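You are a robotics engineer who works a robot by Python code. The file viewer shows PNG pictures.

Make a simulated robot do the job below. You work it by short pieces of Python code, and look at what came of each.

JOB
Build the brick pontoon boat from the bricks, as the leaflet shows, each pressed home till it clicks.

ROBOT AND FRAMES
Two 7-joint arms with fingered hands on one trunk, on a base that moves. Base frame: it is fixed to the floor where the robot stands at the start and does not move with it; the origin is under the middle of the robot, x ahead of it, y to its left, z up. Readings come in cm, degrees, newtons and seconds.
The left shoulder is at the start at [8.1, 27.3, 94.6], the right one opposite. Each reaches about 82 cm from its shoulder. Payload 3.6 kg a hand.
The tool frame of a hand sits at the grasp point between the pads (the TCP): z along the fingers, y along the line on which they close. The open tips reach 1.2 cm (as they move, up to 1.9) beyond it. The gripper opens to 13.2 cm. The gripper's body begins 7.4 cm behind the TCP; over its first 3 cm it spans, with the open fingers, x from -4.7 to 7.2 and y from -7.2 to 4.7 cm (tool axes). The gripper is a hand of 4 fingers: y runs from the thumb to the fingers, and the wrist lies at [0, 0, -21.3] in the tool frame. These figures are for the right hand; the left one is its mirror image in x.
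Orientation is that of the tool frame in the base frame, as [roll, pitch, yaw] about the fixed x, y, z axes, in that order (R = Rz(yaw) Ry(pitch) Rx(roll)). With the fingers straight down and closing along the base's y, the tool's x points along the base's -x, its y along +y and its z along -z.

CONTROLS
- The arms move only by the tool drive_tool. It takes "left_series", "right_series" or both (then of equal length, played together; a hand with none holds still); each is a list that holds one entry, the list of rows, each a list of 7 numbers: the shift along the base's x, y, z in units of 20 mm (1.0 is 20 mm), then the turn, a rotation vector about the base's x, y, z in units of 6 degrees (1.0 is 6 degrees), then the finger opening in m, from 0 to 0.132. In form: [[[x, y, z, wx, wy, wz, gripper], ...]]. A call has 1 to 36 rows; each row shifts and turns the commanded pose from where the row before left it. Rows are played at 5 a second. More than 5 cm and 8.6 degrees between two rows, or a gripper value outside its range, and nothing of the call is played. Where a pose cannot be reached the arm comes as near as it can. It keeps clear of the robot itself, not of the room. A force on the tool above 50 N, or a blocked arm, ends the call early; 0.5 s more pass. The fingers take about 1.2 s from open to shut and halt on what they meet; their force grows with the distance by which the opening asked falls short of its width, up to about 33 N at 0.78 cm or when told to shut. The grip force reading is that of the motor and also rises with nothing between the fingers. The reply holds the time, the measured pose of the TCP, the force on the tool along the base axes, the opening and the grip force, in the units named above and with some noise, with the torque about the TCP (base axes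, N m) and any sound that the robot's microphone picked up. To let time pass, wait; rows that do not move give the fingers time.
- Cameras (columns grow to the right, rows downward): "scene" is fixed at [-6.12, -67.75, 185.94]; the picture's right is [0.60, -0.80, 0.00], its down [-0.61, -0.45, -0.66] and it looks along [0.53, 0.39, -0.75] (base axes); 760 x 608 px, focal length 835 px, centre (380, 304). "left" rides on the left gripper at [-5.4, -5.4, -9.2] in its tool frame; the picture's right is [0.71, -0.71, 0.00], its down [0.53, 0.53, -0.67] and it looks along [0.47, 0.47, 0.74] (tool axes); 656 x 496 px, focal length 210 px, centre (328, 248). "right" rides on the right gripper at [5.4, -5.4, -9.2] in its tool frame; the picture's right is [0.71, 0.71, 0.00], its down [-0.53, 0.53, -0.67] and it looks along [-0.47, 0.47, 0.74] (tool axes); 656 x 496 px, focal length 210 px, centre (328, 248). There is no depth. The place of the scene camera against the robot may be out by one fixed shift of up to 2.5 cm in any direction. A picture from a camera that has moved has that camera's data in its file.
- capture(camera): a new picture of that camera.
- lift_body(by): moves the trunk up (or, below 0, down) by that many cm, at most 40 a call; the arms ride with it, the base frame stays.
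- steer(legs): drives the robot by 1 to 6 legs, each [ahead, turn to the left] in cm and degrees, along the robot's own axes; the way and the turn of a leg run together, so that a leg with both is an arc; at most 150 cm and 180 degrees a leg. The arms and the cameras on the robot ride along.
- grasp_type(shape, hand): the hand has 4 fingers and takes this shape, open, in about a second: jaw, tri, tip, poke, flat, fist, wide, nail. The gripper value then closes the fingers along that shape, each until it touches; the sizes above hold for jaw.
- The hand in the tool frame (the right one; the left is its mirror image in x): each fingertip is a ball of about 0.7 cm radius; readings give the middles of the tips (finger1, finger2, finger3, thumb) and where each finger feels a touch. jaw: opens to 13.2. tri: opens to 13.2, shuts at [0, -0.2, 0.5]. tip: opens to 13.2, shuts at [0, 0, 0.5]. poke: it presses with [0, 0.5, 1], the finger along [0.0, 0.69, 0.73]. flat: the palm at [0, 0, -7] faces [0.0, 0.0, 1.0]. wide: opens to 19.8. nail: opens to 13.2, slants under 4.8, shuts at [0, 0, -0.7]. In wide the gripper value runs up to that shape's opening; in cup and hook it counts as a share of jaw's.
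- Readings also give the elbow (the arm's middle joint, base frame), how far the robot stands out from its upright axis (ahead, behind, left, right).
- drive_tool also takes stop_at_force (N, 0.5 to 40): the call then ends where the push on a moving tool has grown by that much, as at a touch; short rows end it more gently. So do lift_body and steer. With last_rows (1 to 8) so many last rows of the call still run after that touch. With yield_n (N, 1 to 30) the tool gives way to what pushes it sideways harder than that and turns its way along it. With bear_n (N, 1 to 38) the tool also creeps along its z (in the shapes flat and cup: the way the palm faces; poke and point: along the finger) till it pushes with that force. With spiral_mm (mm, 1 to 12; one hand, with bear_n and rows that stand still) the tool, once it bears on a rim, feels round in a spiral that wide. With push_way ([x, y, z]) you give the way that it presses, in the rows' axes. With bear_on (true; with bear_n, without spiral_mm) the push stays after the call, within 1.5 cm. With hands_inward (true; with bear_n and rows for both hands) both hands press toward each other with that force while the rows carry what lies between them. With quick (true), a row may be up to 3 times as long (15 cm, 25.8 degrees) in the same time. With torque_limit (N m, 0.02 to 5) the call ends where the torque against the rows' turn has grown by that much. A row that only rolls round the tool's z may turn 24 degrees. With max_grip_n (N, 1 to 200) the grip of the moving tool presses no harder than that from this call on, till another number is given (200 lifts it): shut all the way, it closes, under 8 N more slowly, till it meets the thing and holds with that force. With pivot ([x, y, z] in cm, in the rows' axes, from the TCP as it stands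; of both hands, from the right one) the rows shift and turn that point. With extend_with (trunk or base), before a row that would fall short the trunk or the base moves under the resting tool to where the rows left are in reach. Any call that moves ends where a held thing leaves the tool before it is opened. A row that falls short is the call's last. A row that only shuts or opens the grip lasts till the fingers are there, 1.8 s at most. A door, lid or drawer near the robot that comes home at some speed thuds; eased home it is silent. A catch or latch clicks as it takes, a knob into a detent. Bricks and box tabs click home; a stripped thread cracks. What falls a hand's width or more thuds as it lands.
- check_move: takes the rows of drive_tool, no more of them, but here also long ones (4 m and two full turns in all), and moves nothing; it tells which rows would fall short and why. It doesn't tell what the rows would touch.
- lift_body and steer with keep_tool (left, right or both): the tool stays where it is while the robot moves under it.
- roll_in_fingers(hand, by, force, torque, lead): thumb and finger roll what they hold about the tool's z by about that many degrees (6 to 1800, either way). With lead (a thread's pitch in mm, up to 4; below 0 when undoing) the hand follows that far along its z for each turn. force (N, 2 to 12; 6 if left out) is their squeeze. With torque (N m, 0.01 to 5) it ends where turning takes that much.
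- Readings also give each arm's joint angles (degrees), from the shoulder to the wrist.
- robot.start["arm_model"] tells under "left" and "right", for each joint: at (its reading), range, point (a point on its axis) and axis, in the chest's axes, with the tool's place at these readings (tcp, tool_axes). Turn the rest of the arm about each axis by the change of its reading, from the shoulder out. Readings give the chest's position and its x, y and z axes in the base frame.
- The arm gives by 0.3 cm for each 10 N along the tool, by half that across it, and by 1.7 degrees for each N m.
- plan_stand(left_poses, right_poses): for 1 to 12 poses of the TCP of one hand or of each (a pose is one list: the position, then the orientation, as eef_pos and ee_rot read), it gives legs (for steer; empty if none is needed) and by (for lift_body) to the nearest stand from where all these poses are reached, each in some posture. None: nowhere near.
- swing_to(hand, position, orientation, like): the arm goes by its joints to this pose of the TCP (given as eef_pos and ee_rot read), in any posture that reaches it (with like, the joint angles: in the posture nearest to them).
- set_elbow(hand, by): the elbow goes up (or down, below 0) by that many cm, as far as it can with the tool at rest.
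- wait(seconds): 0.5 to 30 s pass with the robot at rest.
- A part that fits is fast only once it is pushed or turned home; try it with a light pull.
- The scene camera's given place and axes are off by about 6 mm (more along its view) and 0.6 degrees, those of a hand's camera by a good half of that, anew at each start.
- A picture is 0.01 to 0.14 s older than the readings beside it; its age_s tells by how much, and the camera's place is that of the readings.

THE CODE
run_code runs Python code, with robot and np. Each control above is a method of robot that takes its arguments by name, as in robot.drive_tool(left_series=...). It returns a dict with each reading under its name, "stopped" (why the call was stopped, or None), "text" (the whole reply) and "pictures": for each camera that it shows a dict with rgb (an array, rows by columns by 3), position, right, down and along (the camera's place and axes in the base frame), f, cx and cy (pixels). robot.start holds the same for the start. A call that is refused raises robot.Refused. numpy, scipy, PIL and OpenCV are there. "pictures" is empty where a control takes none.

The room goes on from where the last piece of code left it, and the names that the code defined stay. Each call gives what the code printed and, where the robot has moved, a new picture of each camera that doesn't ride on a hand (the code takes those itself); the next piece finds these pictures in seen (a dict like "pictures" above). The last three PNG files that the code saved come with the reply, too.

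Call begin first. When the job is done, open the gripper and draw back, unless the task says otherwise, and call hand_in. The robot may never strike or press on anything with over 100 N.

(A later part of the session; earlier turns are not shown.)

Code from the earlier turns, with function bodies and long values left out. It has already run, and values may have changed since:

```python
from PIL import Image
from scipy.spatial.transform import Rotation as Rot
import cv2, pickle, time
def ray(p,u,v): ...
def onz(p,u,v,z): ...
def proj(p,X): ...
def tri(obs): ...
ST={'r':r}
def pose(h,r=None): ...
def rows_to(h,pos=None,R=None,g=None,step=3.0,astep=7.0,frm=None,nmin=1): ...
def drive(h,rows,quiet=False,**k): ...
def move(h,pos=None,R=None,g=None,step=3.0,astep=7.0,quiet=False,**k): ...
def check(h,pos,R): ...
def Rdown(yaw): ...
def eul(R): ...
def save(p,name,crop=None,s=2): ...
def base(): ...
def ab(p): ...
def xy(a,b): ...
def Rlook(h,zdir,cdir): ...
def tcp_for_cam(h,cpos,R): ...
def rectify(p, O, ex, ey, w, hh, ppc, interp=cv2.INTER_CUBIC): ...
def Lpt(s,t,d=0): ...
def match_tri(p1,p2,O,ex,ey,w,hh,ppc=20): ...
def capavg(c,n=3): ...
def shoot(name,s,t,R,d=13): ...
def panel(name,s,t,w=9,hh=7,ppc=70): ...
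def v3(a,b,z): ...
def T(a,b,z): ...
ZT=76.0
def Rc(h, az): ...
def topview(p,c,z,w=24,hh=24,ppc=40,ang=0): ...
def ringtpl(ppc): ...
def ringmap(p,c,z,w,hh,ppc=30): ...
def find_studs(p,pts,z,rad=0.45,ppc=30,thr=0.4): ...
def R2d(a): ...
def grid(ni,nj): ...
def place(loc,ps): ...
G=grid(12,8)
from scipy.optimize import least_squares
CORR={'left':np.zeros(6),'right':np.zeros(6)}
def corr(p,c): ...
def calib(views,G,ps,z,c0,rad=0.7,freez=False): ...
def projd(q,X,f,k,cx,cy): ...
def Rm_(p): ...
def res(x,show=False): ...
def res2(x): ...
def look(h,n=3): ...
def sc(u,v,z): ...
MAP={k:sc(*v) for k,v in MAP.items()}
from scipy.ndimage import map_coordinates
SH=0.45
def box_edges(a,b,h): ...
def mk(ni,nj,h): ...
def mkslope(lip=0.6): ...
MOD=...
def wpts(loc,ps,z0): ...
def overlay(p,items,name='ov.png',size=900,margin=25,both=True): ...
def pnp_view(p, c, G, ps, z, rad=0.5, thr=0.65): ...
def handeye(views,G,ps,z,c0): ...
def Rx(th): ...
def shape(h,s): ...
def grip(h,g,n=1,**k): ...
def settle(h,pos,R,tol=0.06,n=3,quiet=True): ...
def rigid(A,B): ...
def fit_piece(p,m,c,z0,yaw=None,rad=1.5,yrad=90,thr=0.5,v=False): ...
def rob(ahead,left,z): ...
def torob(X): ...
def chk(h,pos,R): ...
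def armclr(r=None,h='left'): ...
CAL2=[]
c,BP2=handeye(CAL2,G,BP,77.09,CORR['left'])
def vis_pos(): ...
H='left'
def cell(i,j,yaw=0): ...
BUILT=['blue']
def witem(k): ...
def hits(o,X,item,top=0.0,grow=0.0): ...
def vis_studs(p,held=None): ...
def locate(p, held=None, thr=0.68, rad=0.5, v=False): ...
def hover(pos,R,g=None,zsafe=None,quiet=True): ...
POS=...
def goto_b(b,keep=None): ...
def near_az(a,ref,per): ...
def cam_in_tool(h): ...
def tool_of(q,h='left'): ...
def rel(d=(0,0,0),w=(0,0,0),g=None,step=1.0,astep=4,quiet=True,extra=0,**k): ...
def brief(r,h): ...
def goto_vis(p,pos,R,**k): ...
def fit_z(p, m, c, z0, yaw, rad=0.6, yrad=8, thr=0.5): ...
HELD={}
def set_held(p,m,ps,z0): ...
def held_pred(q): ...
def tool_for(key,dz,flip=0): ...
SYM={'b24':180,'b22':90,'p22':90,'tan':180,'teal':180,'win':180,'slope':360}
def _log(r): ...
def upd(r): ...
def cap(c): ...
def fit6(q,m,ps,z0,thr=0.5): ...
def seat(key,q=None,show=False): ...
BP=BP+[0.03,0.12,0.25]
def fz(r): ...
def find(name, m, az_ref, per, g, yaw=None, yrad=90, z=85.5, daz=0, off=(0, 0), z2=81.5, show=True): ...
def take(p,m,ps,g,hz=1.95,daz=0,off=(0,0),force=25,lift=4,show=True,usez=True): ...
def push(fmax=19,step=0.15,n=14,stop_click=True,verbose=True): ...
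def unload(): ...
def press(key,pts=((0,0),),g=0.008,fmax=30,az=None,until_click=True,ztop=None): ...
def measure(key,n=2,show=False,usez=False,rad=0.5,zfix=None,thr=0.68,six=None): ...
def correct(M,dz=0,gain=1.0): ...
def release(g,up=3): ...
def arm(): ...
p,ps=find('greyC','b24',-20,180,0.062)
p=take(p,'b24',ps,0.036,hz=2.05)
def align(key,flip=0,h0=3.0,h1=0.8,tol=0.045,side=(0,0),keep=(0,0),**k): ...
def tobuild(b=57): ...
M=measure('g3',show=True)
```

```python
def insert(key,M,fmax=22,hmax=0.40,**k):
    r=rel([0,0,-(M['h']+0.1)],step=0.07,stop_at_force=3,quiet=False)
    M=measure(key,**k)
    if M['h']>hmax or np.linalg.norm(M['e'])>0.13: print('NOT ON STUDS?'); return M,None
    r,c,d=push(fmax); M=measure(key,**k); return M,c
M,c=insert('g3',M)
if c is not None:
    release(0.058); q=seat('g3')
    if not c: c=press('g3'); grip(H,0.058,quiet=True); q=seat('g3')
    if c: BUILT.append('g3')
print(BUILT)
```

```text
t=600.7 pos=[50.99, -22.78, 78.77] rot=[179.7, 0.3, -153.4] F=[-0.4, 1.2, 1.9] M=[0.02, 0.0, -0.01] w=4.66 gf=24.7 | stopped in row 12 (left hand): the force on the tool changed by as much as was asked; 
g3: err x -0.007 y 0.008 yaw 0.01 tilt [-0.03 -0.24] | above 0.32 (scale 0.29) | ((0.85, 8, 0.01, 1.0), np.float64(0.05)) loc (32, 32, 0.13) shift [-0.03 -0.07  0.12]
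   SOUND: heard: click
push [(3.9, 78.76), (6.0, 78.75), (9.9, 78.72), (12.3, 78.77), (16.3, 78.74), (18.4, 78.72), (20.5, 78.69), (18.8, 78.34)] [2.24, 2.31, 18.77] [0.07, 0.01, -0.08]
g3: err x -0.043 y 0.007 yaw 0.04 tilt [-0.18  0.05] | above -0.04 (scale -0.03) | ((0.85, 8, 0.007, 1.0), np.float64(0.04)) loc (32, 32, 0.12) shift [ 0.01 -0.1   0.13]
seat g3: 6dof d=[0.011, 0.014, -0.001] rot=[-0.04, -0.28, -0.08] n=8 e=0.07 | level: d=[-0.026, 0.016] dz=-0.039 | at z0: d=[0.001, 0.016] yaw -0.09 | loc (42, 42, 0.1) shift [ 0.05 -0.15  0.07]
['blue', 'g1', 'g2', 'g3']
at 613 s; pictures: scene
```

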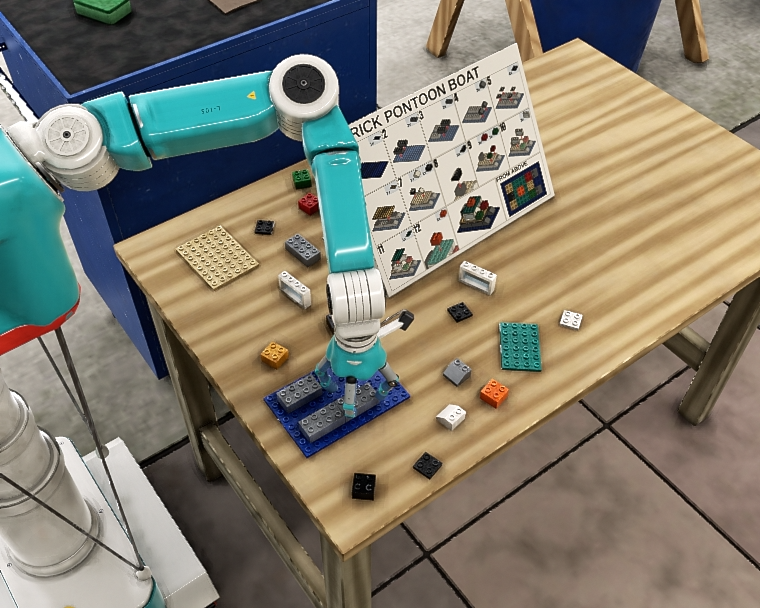

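```python
def toback(b):
    r=hover(T(14,ab(base())[1]-32,88),Rc(H,-107),g=0.062); arm()
    goto_b(b); arm()
toback(78)
ps=POS['greyB'].copy(); ps[2]-=180
ax=np.array([np.cos(np.radians(ps[2])),np.sin(np.radians(ps[2])),0])
Rt=Rot.from_rotvec(ax*np.radians(8))*Rc(H,ps[2]); print(Rt.apply([0,0,-21.3]),ab(ps[:2]+Rt.apply([0,0,-21.3])[:2]))
```

```text
tcp [13.76 24.89] 88.27 elbow [25.61 48.86] 121.14 [62.9, 104.9, -78.1, 124.1, -86.2, 66.5, -12.2] clr [11.9 12.3 18.  27.5]
base None [-32.54  78.09] -106.2 tcp [13.7  45.94] [62.8, 105.0, -78.1, 124.1, -86.2, 66.5, -12.2] [21.7 12.8 14.2 17. ]
tcp [13.7  45.94] 88.14 elbow [25.2  69.55] 121.13 [62.8, 105.0, -78.1, 124.1, -86.2, 66.5, -12.2] clr [21.7 12.8 14.2 17. ]
[-2.92  0.53 21.09] [24.53 49.83]
at 619 s; pictures: scene
```

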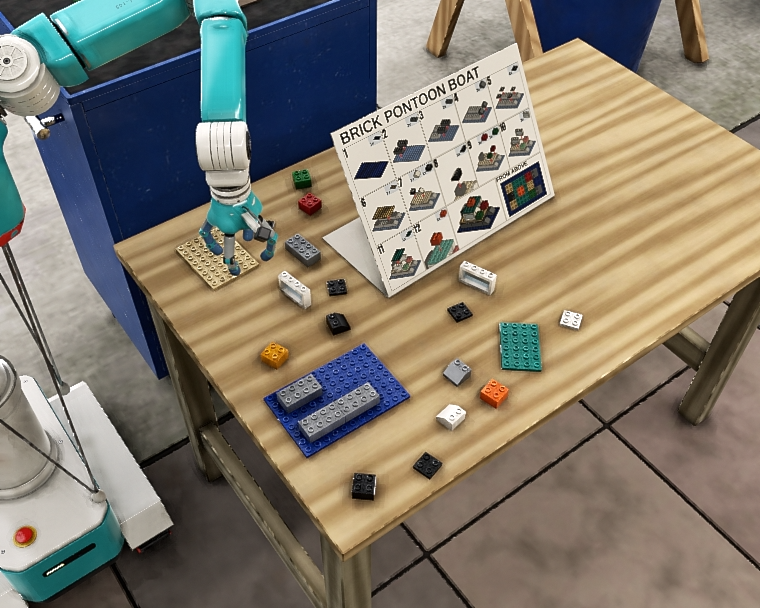

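```python
r=move(H,T(22,51,85),Rt,quiet=True); arm()
r=move(H,[*ps[:2],81.5],Rt,step=1,stop_at_force=3,quiet=False); r=upd(robot.wait(seconds=0.5)); arm()
p=look(H); ps,q=fit_piece(p,'b24',ps[:2],ZT,yaw=ps[2],yrad=8,rad=0.7); print(ps,q)
overlay(p,[('b24',ps,ZT)],margin=60,name='find.png',size=700)
```

```text
tcp [22.   50.97] 85.05 elbow [25.41 73.31] 122.68 [54.4, 112.9, -83.0, 123.2, -94.9, 59.1, -12.0] clr [25.4  8.1  8.5  8.3]
t=624.0 pos=[71.81, 5.57, 81.35] rot=[174.7, 5.7, 124.8] F=[-0.6, -0.4, 0.2] M=[-0.01, -0.01, -0.01] w=6.21 gf=0.1 | 
tcp [27.45 50.18] 81.37 elbow [25.54 72.1 ] 121.14 [50.1, 109.1, -85.7, 110.5, -92.4, 52.0, -21.9] clr [23.6  2.4  3.4  3.2]
[  71.7     5.42 -100.27] (0.81, 8, 0.011, 1.002)
at 624 s; pictures: scene, find.png
```

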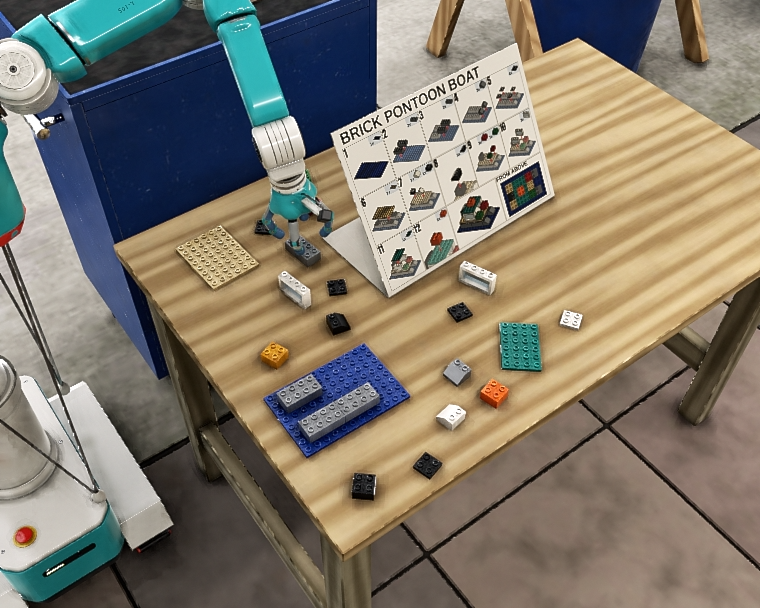

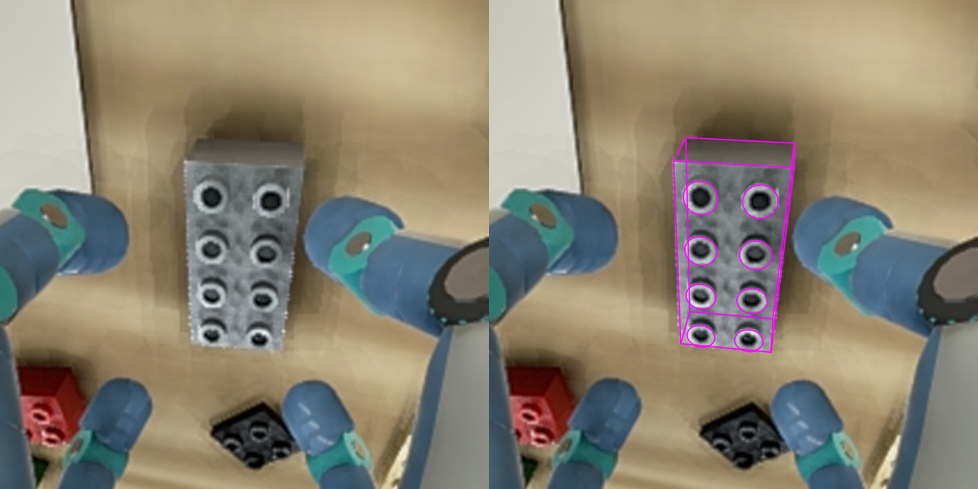

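```python
r=goto_vis(p,[*ps[:2],ZT+1.9],Rt,step=0.6,stop_at_force=4,quiet=False); arm()
r=grip(H,0.036,max_grip_n=15); r=upd(robot.wait(seconds=0.6)); print(r['left_fingertips'],r.get('left_touch'),r['left_finger_force'])
r=rel(v3(-1.5,0,6),step=1.0); arm()
r=move(H,T(11,45,84),None,step=2,quiet=True); r=upd(robot.wait(seconds=0.5)); arm()
p=look(H); t,Rq=tool_of(p)
ps2,z0,q=fit_z(p,'b24',t[:2],t[2]-1.9,ps[2]); print(ps2,z0,q,fit6(p,'b24',ps2,z0))
overlay(p,[('b24',ps2,z0)],margin=30,name='held.png',size=700)
```

```text
t=626.3 pos=[71.53, 5.56, 77.92] rot=[174.4, 5.5, 124.7] F=[0.8, -0.9, 0.4] M=[-0.01, -0.03, 0.0] w=6.21 gf=0.1 | 
tcp [27.17 50.09] 77.92 elbow [26.   70.54] 118.91 [47.2, 104.4, -87.0, 107.8, -96.0, 48.3, -18.9] clr [21.   3.3  4.3  4.1]
t=627.4 pos=[71.54, 5.57, 77.94] rot=[174.4, 5.5, 124.7] F=[-0.29, 0.04, 0.1] M=[0.01, -0.01, 0.0] w=4.65 gf=15.1 | 
[[-2.75, -0.02, 0.46], [-0.03, 2.64, 0.46], [2.85, 0.02, 0.5], [-0.05, -2.78, 0.47]] [[-2.47, -0.32, 0.49], [0.32, 2.47, 0.44], [2.62, 0.28, 0.6], [-0.33, -2.57, 0.43]] 15.3
tcp [25.69 50.06] 83.82 elbow [25.65 72.88] 122.19 [50.9, 111.4, -82.2, 114.9, -92.1, 55.9, -19.5] clr [24.8  4.1  4.8  4.6]
tcp [11.03 44.99] 83.93 elbow [25.23 64.61] 117.39 [60.8, 93.7, -79.4, 125.8, -100.8, 71.5, 10.4] clr [15.8 12.8 18.1 19.6]
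[ 54.62   5.5  -99.26] 82.17149382861169 (0.8, 8, 0.067, 1.0) (array([-0.01,  0.13, -0.01,  3.18,  0.01, -0.51]), 8, np.float64(0.0962516954591151))
at 633 s; pictures: scene, held.png
```

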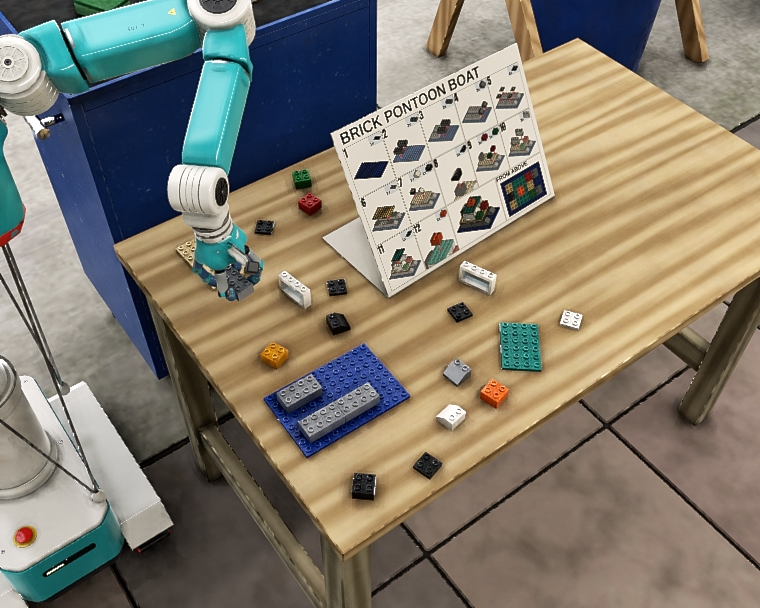

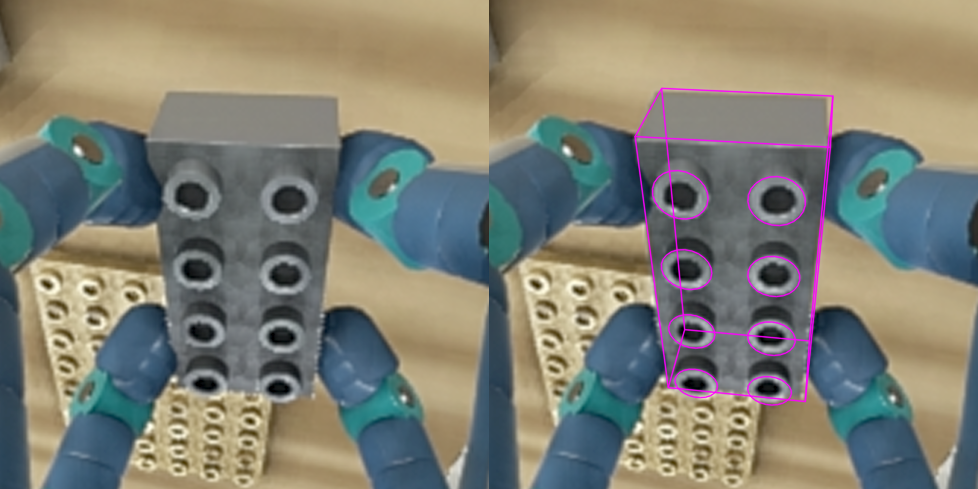

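```python
R1=Rot.from_rotvec(ax*np.radians(4.8))*Rc(H,ps[2])
r=move(H,T(10,42,79),R1,step=1.2,stop_at_force=3,quiet=False)
r=rel([0,0,-1.8],step=0.12,stop_at_force=2,quiet=False)
grip(H,0.062,quiet=True); rel([0,0,3.5],step=0.8)
POS['greyB']=np.r_[xy(10,42),ps[2]]
p,ps=find('greyB','b24',-100,180,0.062,z=83,show=False)
p=take(p,'b24',ps,0.036,hz=2.05,show=False)
tobuild()
M=align('g4',side=(0.3,0),keep=(0.02,0)); brief(ST['r'],H)
```

```text
t=635.5 pos=[52.77, 2.91, 78.98] rot=[176.4, 3.3, 124.4] F=[-0.7, -0.8, 1.0] M=[-0.03, -0.01, 0.01] w=4.67 gf=14.9 | 
t=638.8 pos=[52.76, 2.87, 77.8] rot=[176.4, 3.3, 124.4] F=[0.0, -0.7, 3.9] M=[0.05, 0.02, -0.01] w=4.68 gf=14.9 | stopped in row 14 (left hand): the force on the tool changed by as much as was asked; 
at [52.58, 2.93, 83.02] want [52.75  2.79 83.  ] [58.8, 90.9, -76.5, 118.4, -94.4, 66.3, 3.3] clr [14.5 11.3 18.2 20.2]
greyB [52.87  2.75 79.73] (0.83, 8, 0.023, 0.993)
at [53.02, 2.72, 81.46] want [52.87  2.75 81.5 ] [57.2, 89.7, -77.1, 116.6, -95.2, 64.7, 2.3] clr [13.8 10.6 17.6 19.5]
greyB [  52.9     2.83 -100.2 ] (0.85, 8, 0.02, 0.995)
t=646.1 pos=[52.67, 2.68, 78.08] rot=[-179.8, -0.2, 124.8] F=[-0.2, -0.1, -0.3] M=[0.01, -0.01, -0.03] w=6.16 gf=0.1 | 
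t=647.1 pos=[52.97, 2.8, 78.15] rot=[-179.8, -0.2, 124.8] F=[0.13, -0.13, 0.14] M=[-0.01, 0.0, 0.02] w=4.59 gf=24.7 | 
[[-2.61, 0.03, 0.44], [0.0, 2.66, 0.37], [2.75, 0.0, 0.42], [0.0, -2.75, 0.35]] [[-2.52, -0.3, 0.79], [0.35, 2.59, 0.69], [2.47, 0.34, 0.45], [-0.21, -2.49, 0.4]] 25.1
gripped (array([ 52.83,   2.86, -99.94]), np.float64(76.42305776362588), (0.84, 8, 0.024, 1.0)) [52.8   2.87 78.29]
lifted [ 52.92   2.73 -99.98] 80.32738072604113 (0.83, 8, 0.03, 1.0) expected z 79.91214813362747 [52.89  2.74 82.21]
{'m': 'b24', 'off': array([-0.02,  0.02,  1.88]), 'dyaw': np.float64(-224.73135981640598)} tilt (array([-0.12, -0.04, -0.1 , -0.99,  0.84,  0.15]), 8, np.float64(0.06590189879510008))
tcp [16.05 47.18] 87.97 elbow [25.3  71.52] 122.0 [55.0, 108.8, -73.4, 122.8, -84.4, 63.3, -11.5] clr [23.7 11.2 11.6 13.4]
base None [-32.67  56.64] -106.2 tcp [16.38 26.11] [55.1, 108.7, -73.4, 122.7, -84.4, 63.5, -11.3] [12.9 12.2 15.1 24.3]
tcp [16.38 26.11] 87.92 elbow [25.66 50.66] 122.11 [55.1, 108.7, -73.4, 122.7, -84.4, 63.5, -11.3] clr [12.9 12.2 15.1 24.3]
at [53.29, -16.75, 81.64] want [ 53.32 -16.79  81.52] [48.9, 97.8, -72.9, 114.9, -92.1, 60.3, 73.3] clr [ 8.3  9.  14.9 14.7]
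g4: err x 0.337 y 0.049 yaw -0.10 tilt [-0.86  0.48] | above 3.03 (scale 3.08) | ((0.85, 8, 0.019, 1.0), np.float64(0.04)) loc (27, 28, 0.09) shift [-0.06 -0.1   0.05]
t=660.9 pos=[53.25, -16.89, 79.24] rot=[179.9, 1.0, -153.4] F=[-0.6, 0.3, -0.8] M=[-0.02, -0.04, 0.0] w=4.59 gf=24.8 | 
g4: err x 0.247 y 0.035 yaw -0.16 tilt [ 0.13 -0.05] | above 0.76 (scale 0.75) | ((0.84, 8, 0.007, 1.0), np.float64(0.04)) loc (22, 23, 0.12) shift [-0.08 -0.05  0.05]
g4: err x 0.029 y -0.006 yaw -0.13 tilt [ 0.13 -0.08] | above 0.78 (scale 0.77) | ((0.84, 8, 0.007, 1.0), np.float64(0.04)) loc (19, 20, 0.15) shift [-0.05  0.06  0.07]
t=662.6 pos=[52.95, -16.86, 79.36] rot=[179.9, 1.0, -153.4] F=[0.43, -0.04, 0.08] M=[-0.03, 0.03, 0.02] w=4.59 gf=25.2 |
at 663 s; pictures: scene
```

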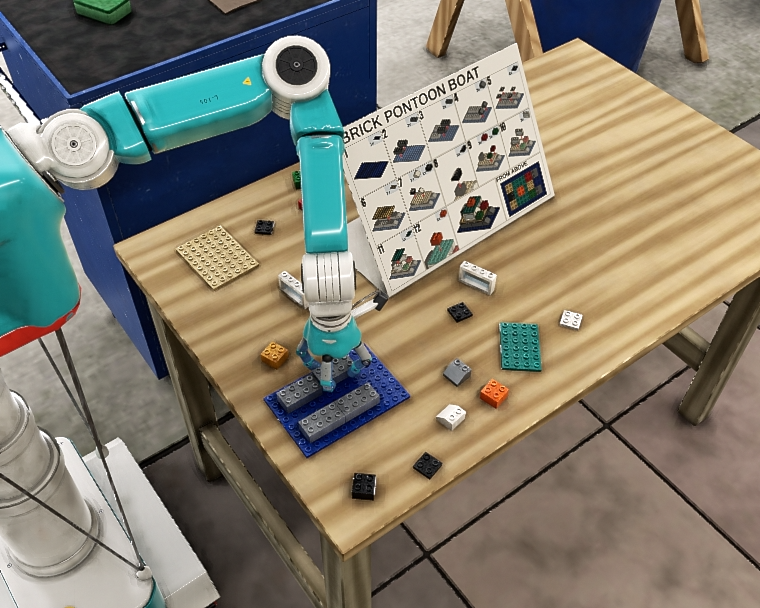

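```python
def finish(key,M,gopen,fmax=22,pts=((0,0),),**k):
    M,c=insert(key,M,fmax,**k)
    if c is None: return M
    release(gopen); q=seat(key)
    if not c:
        c=press(key,pts); grip(H,gopen,quiet=True); upd(robot.wait(seconds=0.5)); q=seat(key)
    if c: BUILT.append(key)
    print(BUILT); return M
M=finish('g4',M,0.058)
r=upd(robot.set_elbow(hand='left',by=5)); arm()
print(chk(H,[*MAP['slope1'],85],Rc(H,-10)), chk(H,[*MAP['slope1'],77.8],Rc(H,-10)))
```

```text
t=665.0 pos=[52.99, -16.8, 78.91] rot=[179.9, 1.0, -153.3] F=[0.0, -0.4, 2.6] M=[0.01, -0.01, 0.02] w=4.59 gf=24.9 | stopped in row 10 (left hand): the force on the tool changed by as much as was asked; 
g4: err x -0.012 y 0.009 yaw -0.02 tilt [-0.07 -0.41] | above 0.32 (scale 0.27) | ((0.84, 8, 0.014, 1.0), np.float64(0.06)) loc (23, 23, 0.13) shift [-0.   -0.21  0.04]
   SOUND: heard: click
push [(4.1, 78.9), (6.7, 78.88), (11.2, 78.86), (12.9, 78.8), (14.6, 78.78), (16.8, 78.6), (16.2, 78.49), (19.3, 78.48), (21.2, 78.44)] [1.65, 2.82, 21.24] [0.11, 0.05, 0.06]
g4: err x -0.024 y 0.000 yaw -0.03 tilt [-0.42  0.05] | above -0.03 (scale -0.03) | ((0.86, 8, 0.014, 1.0), np.float64(0.06)) loc (21, 22, 0.18) shift [-0.04 -0.12  0.1 ]
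seat g4: 6dof d=[-0.004, 0.002, -0.015] rot=[-0.3, 0.02, -0.01] n=8 e=0.05 | level: d=[-0.002, 0.015] dz=-0.015 | at z0: d=[0.007, 0.015] yaw -0.05 | loc (33, 33, 0.14) shift [ 0.03 -0.1  -0.18]
['blue', 'g1', 'g2', 'g3', 'g4']
tcp [15.89 23.3 ] 81.32 elbow [24.27 43.05] 121.93 [95.4, 94.4, -128.0, 114.3, -88.3, 48.9, 74.5] clr [13.7 13.8 15.2 15. ]
every row is in reach every row is in reach
at 680 s; pictures: scene
```

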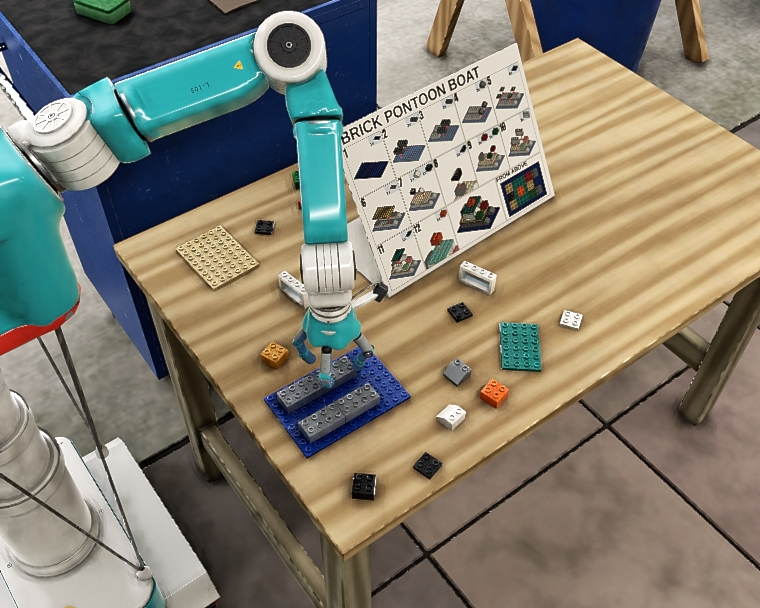

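```python
from scipy.spatial import ConvexHull
def pose6(x,ps,z0):
    R0=Rot.from_euler('z',ps[2],degrees=True); return R0*Rot.from_rotvec(np.radians(x[3:6])), R0.apply(x[:3])+[ps[0],ps[1],z0]
def edge_samples(m,q,R,t,occ=()):
    M=MOD[m]; E=M['edges']; eq=ConvexHull(E.reshape(-1,3)).equations; o=R.inv().apply(q['position']-t); front=(eq[:,:3]@o+eq[:,3])>0.3
    P=[];D=[];K=[]
    for k,(a,b) in enumerate(E):
        on=(np.abs(eq[:,:3]@a+eq[:,3])<1e-4)&(np.abs(eq[:,:3]@b+eq[:,3])<1e-4)
        if not (on&front).any(): continue
        L=np.linalg.norm(b-a)
        for s in np.arange(0.2,L-0.19,0.12):
            X=a+(b-a)*s/L
            # hidden by own studs?
            hid=False
            for zz in (M['h']+0.05,M['h']+0.25,M['h']+SH):
                Y=X+(o-X)*(zz-X[2])/(o[2]-X[2])
                if np.linalg.norm(M['studs']-Y[:2],axis=1).min()<0.6: hid=True
            if not hid: P.append(X);D.append((b-a)/L);K.append(k)
    P,D,K=np.array(P),np.array(D),np.array(K); W=R.apply(P)+t; ok=np.ones(len(P),bool)
    for it in occ: ok&=~hits(q['position'],W,it,SH,0.1)
    # fingers
    tt,Rt=tool_of(q)
    for f in ST['r']['left_fingertips']:
        f=np.array(f); u=np.r_[f[:2],0]/max(np.linalg.norm(f[:2]),1e-3); kn=u*max(4.0,np.linalg.norm(f[:2])*0.9)+[0,0,-2.6]
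        for c in [f+(kn-f)*s for s in np.linspace(0,1,5)]:
            c=tt+Rt.apply(c); d=W-q['position']; L=np.linalg.norm(d,axis=1); d/=L[:,None]; s=d@(c-q['position'])
            ok&=~((np.linalg.norm(c-q['position']-d*s[:,None],axis=1)<1.05)&(s<L+0.8))
    return P[ok],D[ok],K[ok]
def fit_edges(q,m,ps,z0,occ=(),name=None,rng=(3.0,1.8,1.2),wst=3.0,thr=0.45):
    M=MOD[m]; x=np.zeros(6); z=z0+M['h']+SH; o=find_studs(q,place(M['studs'],ps),z,0.3,thr=thr)
    A=np.c_[M['studs'][o[:,0].astype(int)],np.full(len(o),M['h']+SH)]; suv=proj(q,np.c_[o[:,1:3],np.full(len(o),z)]).reshape(-1,2)
    img=np.sqrt(q['rgb'].astype(np.float32)+4)
    for rg in rng:
        R,t=pose6(x,ps,z0); P,D,K=edge_samples(m,q,R,t,occ)
        uv=proj(q,R.apply(P)+t); d=proj(q,R.apply(P+D*0.05)+t)-uv; d/=np.linalg.norm(d,axis=1)[:,None]; n=d[:,::-1]*[1,-1]
        ss=np.arange(-rg-0.75,rg+0.76,0.25); S=0
        for tt in (-1.5,-0.75,0,0.75,1.5):
            c=uv[:,None]+n[:,None]*ss[None,:,None]+d[:,None]*tt-0.5
            S=S+np.stack([map_coordinates(img[...,k],[c[...,1],c[...,0]],order=1) for k in range(3)],-1)/5
        g=np.linalg.norm(S[:,4:]-S[:,:-4],axis=2); sm=ss[2:-2]; k=g.argmax(1); ok=(k>0)&(k<len(sm)-1)&(g.max(1)>0.5)
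        w=np.maximum(g-0.6*g.max(1,keepdims=True),0)*(np.abs(sm[None]-sm[k][:,None])<=1.0); off=(w*sm).sum(1)/(w.sum(1)+1e-9)
        tgt=uv+n*off[:,None]; P,n,tgt,K=P[ok],n[ok],tgt[ok],K[ok]
        def f(x):
            R,t=pose6(x,ps,z0)
            return np.r_[((proj(q,R.apply(P)+t)-tgt)*n).sum(1),wst*(proj(q,R.apply(A)+t)-suv).ravel() if len(A) else [],x[3:5]*0.03,x[2]*0.3]
        s=least_squares(f,x,loss='cauchy',f_scale=0.4); x=s.x
    R,t=pose6(x,ps,z0); e=s.fun[:len(P)]
    if name:
        allp=proj(q,R.apply(M['edges'].reshape(-1,3))+t); c=(allp.min(0)+allp.max(0))/2; hw=(allp.max(0)-allp.min(0)).max()/2+18; size=600; sc_=size/2/hw
        im=cv2.warpAffine(q['rgb'],np.array([[sc_,0,-(c[0]-hw)*sc_+.5*sc_-.5],[0,sc_,-(c[1]-hw)*sc_+.5*sc_-.5]]),(size,size),flags=cv2.INTER_CUBIC); im=(255*(im/255.)**0.65).astype(np.uint8); raw=im.copy()
        ff=lambda uv:((uv-(c-hw))*sc_*16).astype(np.int32)
        for ed in M['edges']: cv2.polylines(im,[ff(proj(q,R.apply(ed)+t))],False,(255,0,255),1,cv2.LINE_AA,4)
        for u,ee in zip(tgt,e): cv2.circle(im,tuple(int(v) for v in ff(u)),24,(0,255,0) if abs(ee)<0.5 else (255,0,0),-1,cv2.LINE_AA,4)
        th=np.linspace(0,2*np.pi,24)
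        for st in M['studs']: cv2.polylines(im,[ff(proj(q,R.apply(np.c_[st[0]+.47*np.cos(th),st[1]+.47*np.sin(th),0*th+M['h']+SH])+t))],False,(255,0,255),1,cv2.LINE_AA,4)
        Image.fromarray(np.hstack([raw,im])).save(name)
    return np.r_[t[:2],ps[2]+x[5]],t[2],x[3:5],dict(n=len(P),ns=len(A),med=round(float(np.median(np.abs(e))),2),edges={int(k):round(float(np.median(e[K==k])),2) for k in np.unique(K)})
p,ps=find('slope1','slope',-10,360,0.06,yaw=170,yrad=20,daz=180,off=(1.65,0),z=84,show=False); arm()
print(fit_edges(p,'slope',ps,ZT,name='find.png'))
```

```text
at [65.35, -31.79, 83.93] want [ 65.38 -31.88  84.  ] [81.0, 81.4, -113.7, 60.3, -57.0, 62.0, 35.7] clr [13.7 14.7 16.2 22. ]
slope1 [ 65.67 -31.74 169.98] (0.87, 2, 0.0, 1.0)
at [64.04, -31.5, 81.55] want [ 64.05 -31.46  81.5 ] [78.8, 80.2, -113.5, 62.2, -57.1, 58.4, 37.1] clr [13.6 14.6 15.7 20.8]
slope1 [  65.45  -31.91 -190.33] (0.87, 2, 0.004, 1.005)
tcp [30.75 12.45] 81.55 elbow [22.09 36.5 ] 116.94 [78.8, 80.2, -113.5, 62.2, -57.1, 58.4, 37.1] clr [13.6 14.6 15.7 20.8]
(array([  65.38,  -31.89, -190.02]), np.float64(76.00383375389949), array([-0.04, -1.83]), {'n': 152, 'ns': 2, 'med': 0.11, 'edges': {2: -0.2, 6: 0.11, 7: 0.01, 8: 0.08, 9: -0.1, 10: -0.05, 11: -0.01, 12: 0.1, 13: -0.36, 14: -0.08}})
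at 685 s; pictures: scene, find.png
```

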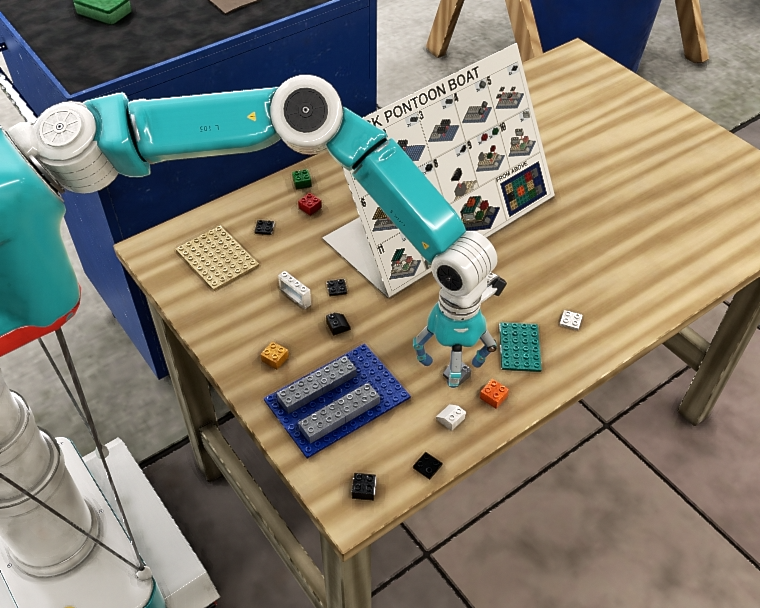

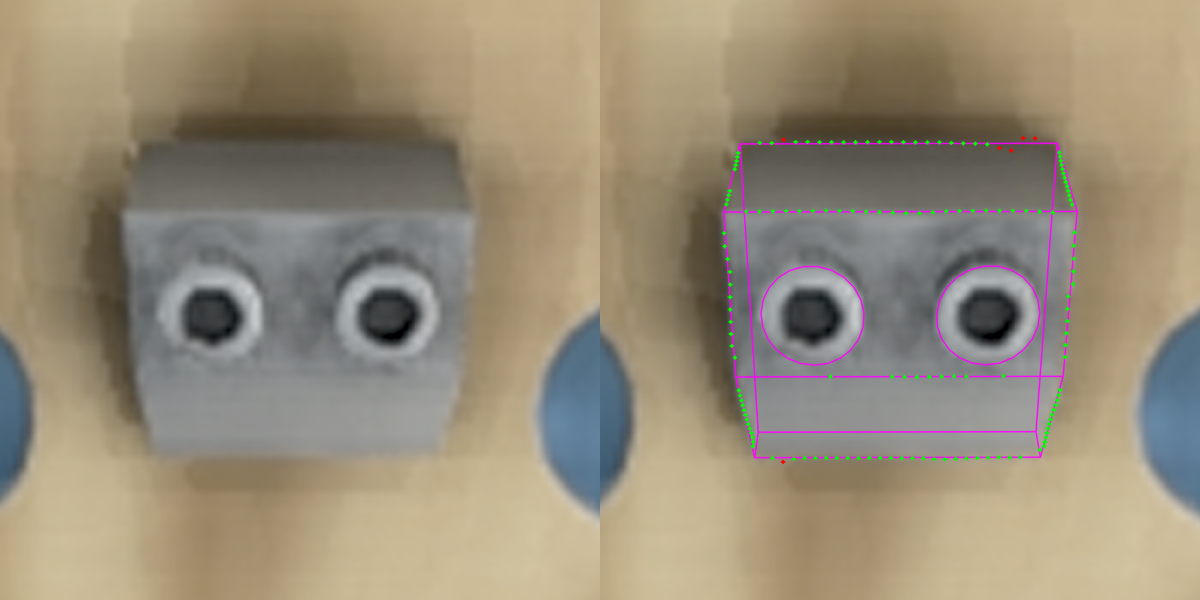

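```python
for lip in [0.64,0.7,0.76]:
    MOD['slope']=mkslope(lip); print(lip,fit_edges(p,'slope',ps,ZT))
MOD['slope']=mkslope(0.7)
def take_e(p,m,ps,gs,hz=1.9,daz=0,off=(0,0),force=25,lift=4,name='held.png'):
    r=goto_vis(p,[*place(np.array([off]),ps)[0],ZT+hz],Rc(H,ps[2]+daz),step=0.6,stop_at_force=4,quiet=False)
    for g in gs: r=grip(H,g,max_grip_n=force,quiet=True); r=upd(robot.wait(seconds=0.5))
    print(r['left_fingertips'],r.get('left_touch'),r['left_finger_force'],r['left_grip_width'])
    p1=look(H); a,qq=fit_piece(p1,m,ps[:2],ZT,yaw=ps[2],rad=0.8,yrad=10); a=fit_edges(p1,m,a,ZT); t1=tool_of(p1)[0]; print('gripped',a[:3],t1)
    r=rel([0,0,lift]); r=upd(robot.wait(seconds=0.5))
    p=look(H); t=tool_of(p)[0]; zg=a[1]+t[2]-t1[2]
    b,qq=fit_piece(p,m,a[0][:2],zg,yaw=a[0][2],rad=0.6,yrad=8); b=fit_edges(p,m,b,zg,name=name); print('lifted',b,'expected z',zg,qq)
    set_held(p,m,b[0],b[1]); print(HELD); return p
p=take_e(p,'slope',ps,[0.043,0.035],hz=1.85,daz=180,off=(1.65,0),force=18)
```

```text
0.64 (array([  65.38,  -31.89, -190.03]), np.float64(75.9763269974996), array([ 0.01, -1.54]), {'n': 151, 'ns': 2, 'med': 0.1, 'edges': {2: -0.09, 6: 0.11, 7: 0.02, 8: 0.01, 9: -0.13, 10: 0.03, 11: 0.05, 12: 0.07, 13: -0.34, 14: -0.11}})
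0.7 (array([  65.37,  -31.89, -189.98]), np.float64(75.9268258525618), array([ 0.06, -1.15]), {'n': 149, 'ns': 2, 'med': 0.12, 'edges': {2: 0.03, 6: 0.03, 7: 0.04, 8: -0.07, 9: -0.18, 10: 0.13, 11: 0.18, 12: 0.02, 13: -0.27, 14: -0.16}})
0.76 (array([  65.37,  -31.9 , -189.88]), np.float64(75.8790658764483), array([ 0.1 , -0.76]), {'n': 147, 'ns': 2, 'med': 0.19, 'edges': {2: 0.16, 6: -0.04, 7: 0.04, 8: -0.18, 9: -0.25, 10: 0.24, 11: 0.28, 12: 0.01, 13: -0.2, 14: -0.18}})
t=686.9 pos=[63.85, -31.6, 77.75] rot=[-179.7, -0.3, -145.1] F=[-0.1, -0.2, -0.2] M=[-0.01, -0.07, -0.02] w=6.06 gf=0.0 | 
[[-2.9, -0.07, 0.39], [-0.02, 0.81, -0.36], [0.66, 0.0, -0.38], [0.06, -2.57, 0.38]] [[-2.58, -0.2, 0.42], None, None, [-0.26, -2.35, 0.46]] 17.9 4.08
gripped (array([  65.09,  -31.59, -193.44]), np.float64(76.0361172881733), array([ 0.39, -2.3 ])) [ 63.84 -31.51  77.75]
lifted (array([  65.04,  -31.67, -192.72]), np.float64(80.04562428710057), array([ 0.81, -1.82]), {'n': 100, 'ns': 2, 'med': 0.12, 'edges': {2: -0.08, 6: 0.14, 7: -0.05, 8: 0.08, 11: 0.12, 12: 0.01, 13: -0.04, 14: 0.07}}) expected z 80.08639705208677 (0.87, 2, 0.007, 1.009)
{'m': 'slope', 'off': array([-0.95, -0.77,  1.75]), 'dyaw': np.float64(-47.405185703599955)}
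at 692 s; pictures: scene, held.png
```

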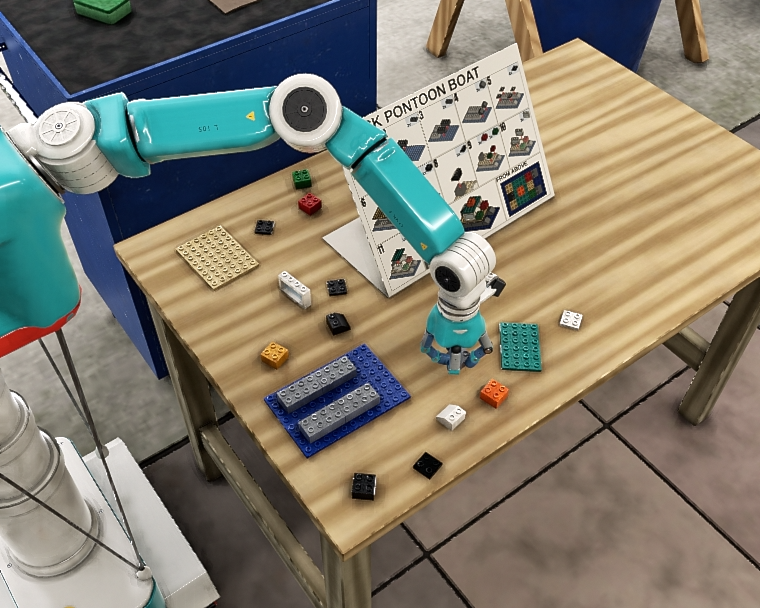

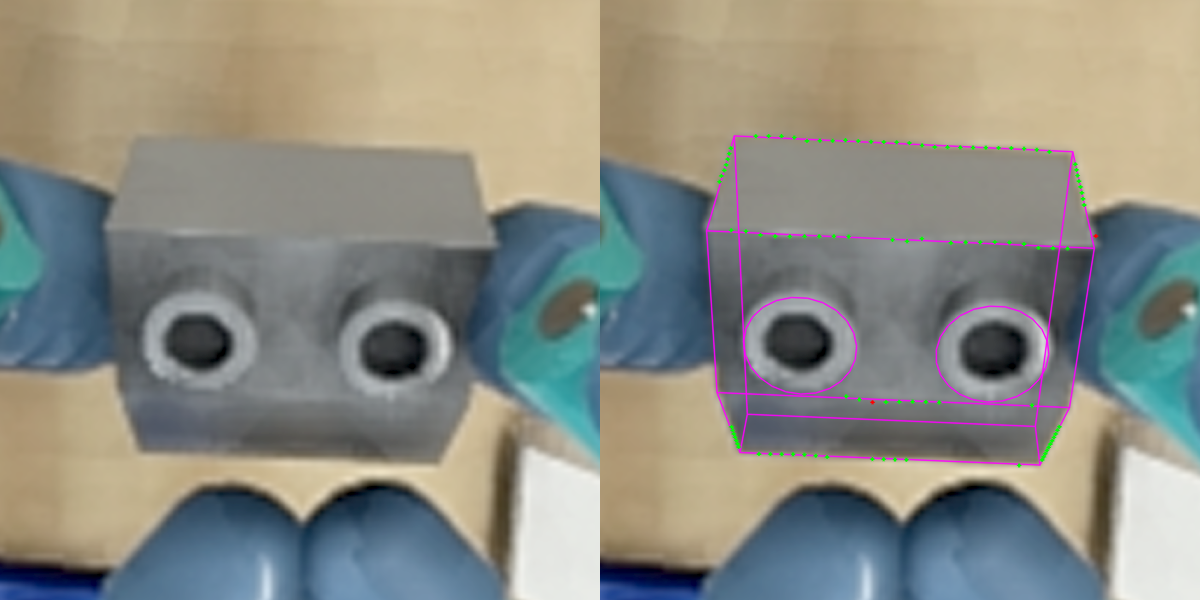

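```python
_tips=ST['r']['left_fingertips']; ST['r']['left_fingertips']=[[-7.3,0,.5],[0,7.3,.5],[7.3,0,.5],[0,-7.3,.5]]
for sh in [0.3,0.35,0.4,0.45]:
    SH=sh; out=[]
    for pc in CAL2[:4]:
        c,n,e=pnp_view(pc,CORR['left'],G,BP2,77.09); q=corr(pc,c)
        a=fit_edges(q,'blue',BP2,77.09-0.64-sh,wst=10); out.append((a[3]['med'],{k:v for k,v in a[3]['edges'].items() if k%3==1}))
    print(sh,out)
SH=0.45
for sh in [0.3,0.35,0.4,0.45]:
    for lip in [0.6,0.64]:
        SH=sh; MOD['slope']=mkslope(lip); m_,pp,zp=held_pred(p); print(sh,lip,fit_edges(p,'slope',pp,zp))
SH=0.45; ST['r']['left_fingertips']=_tips
```

```text
0.3 [(0.9, {1: -0.75, 4: -0.99, 7: -0.95, 10: -1.0}), (0.88, {1: 0.05, 4: -0.91, 7: -0.84, 10: -0.79}), (0.75, {1: -0.73, 4: -0.76, 7: -0.84, 10: -0.76}), (0.85, {1: -0.9, 4: -0.79, 7: -0.71, 10: -1.02})]
0.35 [(0.84, {1: -0.75, 4: -0.89, 7: -0.84, 10: -0.89}), (0.8, {1: -0.74, 4: -0.78, 7: -0.81}), (0.72, {1: -0.73, 4: -0.65, 7: -0.81, 10: -0.67}), (0.44, {1: -0.55, 4: -0.14, 7: -0.44, 10: -0.96})]
0.4 [(0.72, {1: -0.75, 4: -0.87, 7: -0.65, 10: -0.74}), (0.68, {1: -0.72, 4: -0.66, 7: -0.59, 10: -0.83}), (0.61, {1: -0.75, 4: -0.76, 7: -0.55, 10: -0.57}), (0.45, {1: -0.42, 4: -0.53, 7: -0.38, 10: -0.55})]
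0.45 [(0.5, {1: -0.73, 4: -0.57, 7: -0.38, 10: -0.46}), (0.48, {1: -0.65, 4: -0.49, 7: -0.32, 10: -0.3}), (0.42, {1: -0.75, 4: -0.23, 7: -0.28, 10: -0.43}), (0.27, {1: -0.23, 4: -0.57, 7: -0.06, 10: -0.14})]
0.3 0.6 (array([  65.04,  -31.67, -192.59]), np.float64(80.10976997953837), array([ 0.42, -2.69]), {'n': 156, 'ns': 2, 'med': 0.23, 'edges': {2: -0.32, 6: 0.18, 7: -0.13, 8: 0.32, 9: 0.2, 10: -0.39, 11: -0.11, 12: -0.15, 13: -0.08, 14: 0.19}})
0.3 0.64 (array([  65.04,  -31.67, -192.62]), np.float64(80.08295312077625), array([ 0.64, -2.36]), {'n': 154, 'ns': 2, 'med': 0.19, 'edges': {2: -0.22, 6: 0.17, 7: -0.1, 8: 0.2, 9: 0.22, 10: -0.33, 11: -0.03, 12: -0.13, 13: -0.04, 14: 0.13}})
0.35 0.6 (array([  65.04,  -31.67, -192.62]), np.float64(80.11709025299072), array([ 0.32, -2.61]), {'n': 154, 'ns': 2, 'med': 0.24, 'edges': {2: -0.3, 6: 0.2, 7: -0.15, 8: 0.32, 9: 0.19, 10: -0.49, 11: -0.04, 12: -0.16, 13: -0.11, 14: 0.16}})
0.35 0.64 (array([  65.04,  -31.67, -192.62]), np.float64(80.08543178043308), array([ 0.73, -2.32]), {'n': 152, 'ns': 2, 'med': 0.19, 'edges': {2: -0.24, 6: 0.18, 7: -0.11, 8: 0.21, 9: 0.25, 10: -0.32, 11: 0.01, 12: -0.13, 13: -0.05, 14: 0.12}})
0.4 0.6 (array([  65.04,  -31.67, -192.67]), np.float64(80.11038987226443), array([ 0.64, -2.74]), {'n': 152, 'ns': 2, 'med': 0.24, 'edges': {2: -0.36, 6: 0.2, 7: -0.13, 8: 0.3, 9: 0.28, 10: -0.37, 11: -0.04, 12: -0.1, 13: -0.09, 14: 0.22}})
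0.4 0.64 (array([  65.04,  -31.67, -192.68]), np.float64(80.08216550699083), array([ 0.79, -2.41]), {'n': 151, 'ns': 2, 'med': 0.17, 'edges': {2: -0.26, 6: 0.18, 7: -0.1, 8: 0.2, 9: 0.26, 10: -0.3, 11: 0.07, 12: -0.1, 13: -0.06, 14: 0.19}})
0.45 0.6 (array([  65.04,  -31.67, -192.64]), np.float64(80.10777355234934), array([ 0.55, -2.8 ]), {'n': 150, 'ns': 2, 'med': 0.22, 'edges': {2: -0.34, 6: 0.18, 7: -0.12, 8: 0.28, 9: 0.25, 10: -0.35, 11: -0.04, 12: -0.11, 13: -0.09, 14: 0.26}})
0.45 0.64 (array([  65.03,  -31.67, -192.67]), np.float64(80.0800842431709), array([ 0.69, -2.46]), {'n': 149, 'ns': 2, 'med': 0.17, 'edges': {2: -0.24, 6: 0.17, 7: -0.09, 8: 0.2, 9: 0.2, 10: -0.31, 11: 0.03, 12: -0.11, 13: -0.05, 14: 0.2}})
at 692 s; pictures: none, as the robot has not moved
```

```python
MOD['slope']=mkslope(0.7)
_measure0=measure
def measure(key,edge=False,n=2,show=False,rad=0.5,thr=0.68,**k):
    if not edge: return _measure0(key,n=n,show=show,rad=rad,thr=thr,**k)
    p=look(H,n); q=locate(p,held_pred(p),rad=rad,thr=thr); m,pp,zp=held_pred(q)
    pl,qq=fit_piece(q,m,pp[:2],zp,yaw=pp[2],rad=0.4,yrad=5,thr=0.45)
    if qq[1]<2 or np.linalg.norm(pl[:2]-pp[:2])>0.35: pl=pp
    ps,z0,tl,inf=fit_edges(q,m,pl,zp,occ=[witem(b) for b in BUILT],name='ov.png' if show else None); tilt=R2d(ps[2])@tl
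    _,pt,zt=witem(key); Ri=R2d(-BP[2]); e=Ri@(ps[:2]-pt[:2]); ey=ps[2]-near_az(pt[2],ps[2],SYM[m])
    print(f"{key}: err x {e[0]:.3f} y {e[1]:.3f} yaw {ey:.2f} tilt {Ri@tilt} above {z0-zt:.2f} | pred {Ri@(pp[:2]-pt[:2])} h {zp-zt:.2f} | studs {Ri@(pl[:2]-pt[:2])} {qq} | n {inf['n']} med {inf['med']} loc {q['info']} shift {q['bp']-BP}")
    return dict(q=q,ps=ps,z0=z0,e=e,ey=ey,d=pt[:2]-ps[:2],h=z0-zt,hs=zp-zt,tilt=tilt)
tp,Rt=tool_for('s1',3.2); r=hover(tp+[*(R2d(BP[2])@[0.3,0]),0],Rt,quiet=False); arm()
M=measure('s1',edge=True,show=True)
```

```text
at [57.07, -24.38, 81.72] want [ 57.12 -24.53  81.59] [80.2, 91.0, -108.2, 93.8, -76.3, 55.5, -122.0] clr [11.5 12.4 14.6 24.8]
tcp [22.01 17.25] 81.72 elbow [24.1  41.56] 118.75 [80.2, 91.0, -108.2, 93.8, -76.3, 55.5, -122.0] clr [11.5 12.4 14.6 24.8]
s1: err x 0.109 y 0.371 yaw 0.88 tilt [ 0.65 -1.9 ] above 3.35 | pred [0.15 0.35] h 3.32 | studs [0.02 0.34] (0.85, 2, 0.007, 1.009) | n 103 med 0.21 loc (23, 32, 0.18) shift [-0.01 -0.16 -0.12]
at 699 s; pictures: scene, ov.png
```

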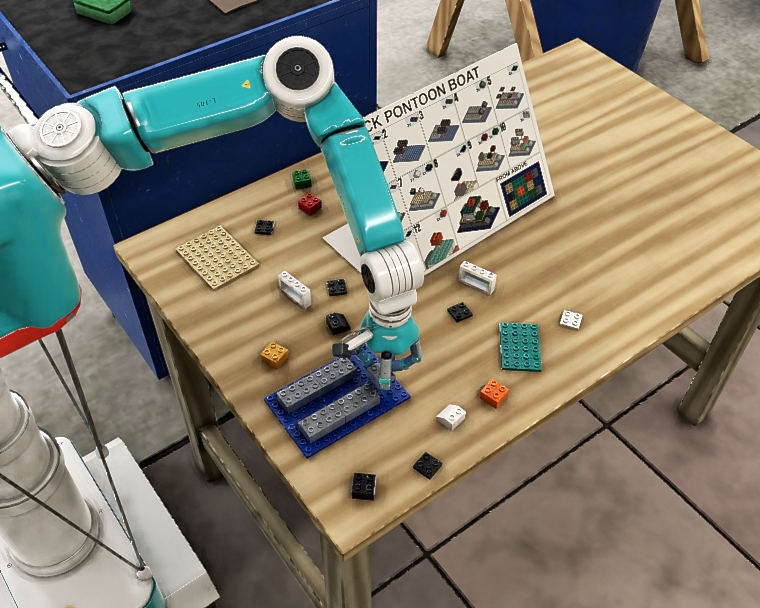

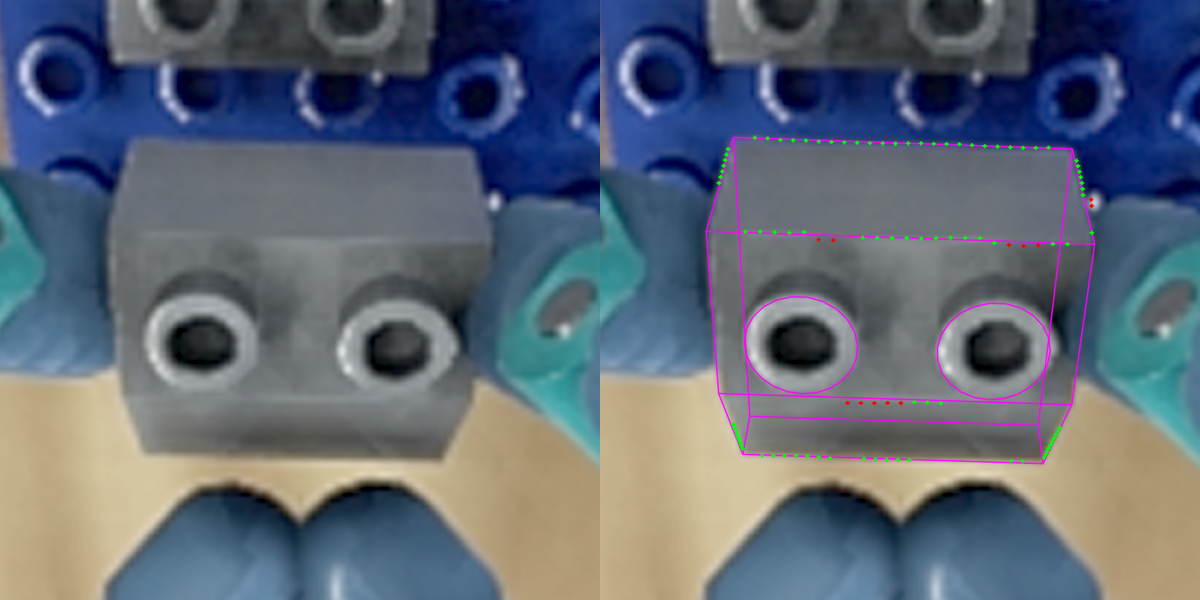

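```python
BP=BP+[0,-0.1,0]
def align2(key,M,side=(0.3,0),keep=(0,0),h1=0.8,tol=0.045,tiltcorr=None,**k):
    sw=R2d(BP[2])@np.array(side,float); kw=R2d(BP[2])@np.array(keep,float)
    M['d']=M['d']+sw
    if tiltcorr is not None: M['tilt']=R2d(BP[2])@np.array(tiltcorr,float)
    correct(M)
    rel([0,0,h1-M['h']],step=0.4,stop_at_force=3,quiet=False); upd(robot.wait(seconds=0.5))
    for i in range(4):
        M=measure(key,**k); M['tilt']=np.zeros(2)
        if np.linalg.norm(M['e']-keep)<tol and abs(M['ey'])<0.6: break
        M['d']=M['d']+kw; correct(M,gain=0.9 if i else 1.0)
    return M
M=measure('s1',edge=True)
M=align2('s1',M,tiltcorr=(0.5,-1.0),keep=(0.01,0),edge=True); M=measure('s1',edge=True,show=True); brief(ST['r'],H)
```

```text
s1: err x 0.107 y 0.371 yaw 0.89 tilt [ 0.63 -1.87] above 3.35 | pred [0.15 0.35] h 3.32 | studs [0.02 0.34] (0.84, 2, 0.007, 1.009) | n 103 med 0.22 loc (23, 31, 0.18) shift [-0.01 -0.06 -0.13]
t=702.0 pos=[57.19, -24.93, 79.06] rot=[-179.8, 1.0, 28.4] F=[-0.4, 0.2, -0.4] M=[-0.01, 0.02, -0.02] w=4.02 gf=18.9 | 
s1: err x 0.392 y -0.003 yaw -0.25 tilt [-0.34 -1.23] above 0.88 | pred [ 0.47 -0.02] h 0.79 | studs [0.38 0.01] (0.83, 2, 0.006, 1.007) | n 65 med 0.08 loc (14, 23, 0.24) shift [-0.07 -0.04  0.  ]
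s1: err x 0.116 y -0.047 yaw -0.16 tilt [-0.48 -3.16] above 0.87 | pred [ 0.08 -0.07] h 0.82 | studs [-0.01 -0.03] (0.83, 2, 0.007, 1.009) | n 54 med 0.13 loc (18, 24, 0.24) shift [-0.02 -0.14 -0.01]
s1: err x 0.142 y 0.160 yaw 0.63 tilt [ 0.38 -3.52] above 0.84 | pred [0.09 0.11] h 0.76 | studs [0.02 0.14] (0.83, 2, 0.006, 1.008) | n 53 med 0.16 loc (16, 22, 0.23) shift [-0.09  0.05 -0.2 ]
s1: err x 0.031 y 0.016 yaw -0.12 tilt [-0.31 -1.86] above 0.89 | pred [ 0.07 -0.  ] h 0.78 | studs [-0.    0.03] (0.83, 2, 0.009, 1.011) | n 60 med 0.15 loc (17, 23, 0.25) shift [-0.25 -0.07 -0.4 ]
s1: err x 0.032 y 0.016 yaw -0.11 tilt [-0.32 -1.88] above 0.89 | pred [ 0.07 -0.  ] h 0.78 | studs [-0.    0.03] (0.83, 2, 0.009, 1.011) | n 60 med 0.15 loc (17, 23, 0.24) shift [-0.25 -0.07 -0.4 ]
t=706.4 pos=[56.55, -24.69, 79.09] rot=[-179.4, 1.1, 28.3] F=[-0.04, 0.01, -0.17] M=[-0.01, 0.03, 0.0] w=4.02 gf=18.7 |
at 706 s; pictures: scene, ov.png
```

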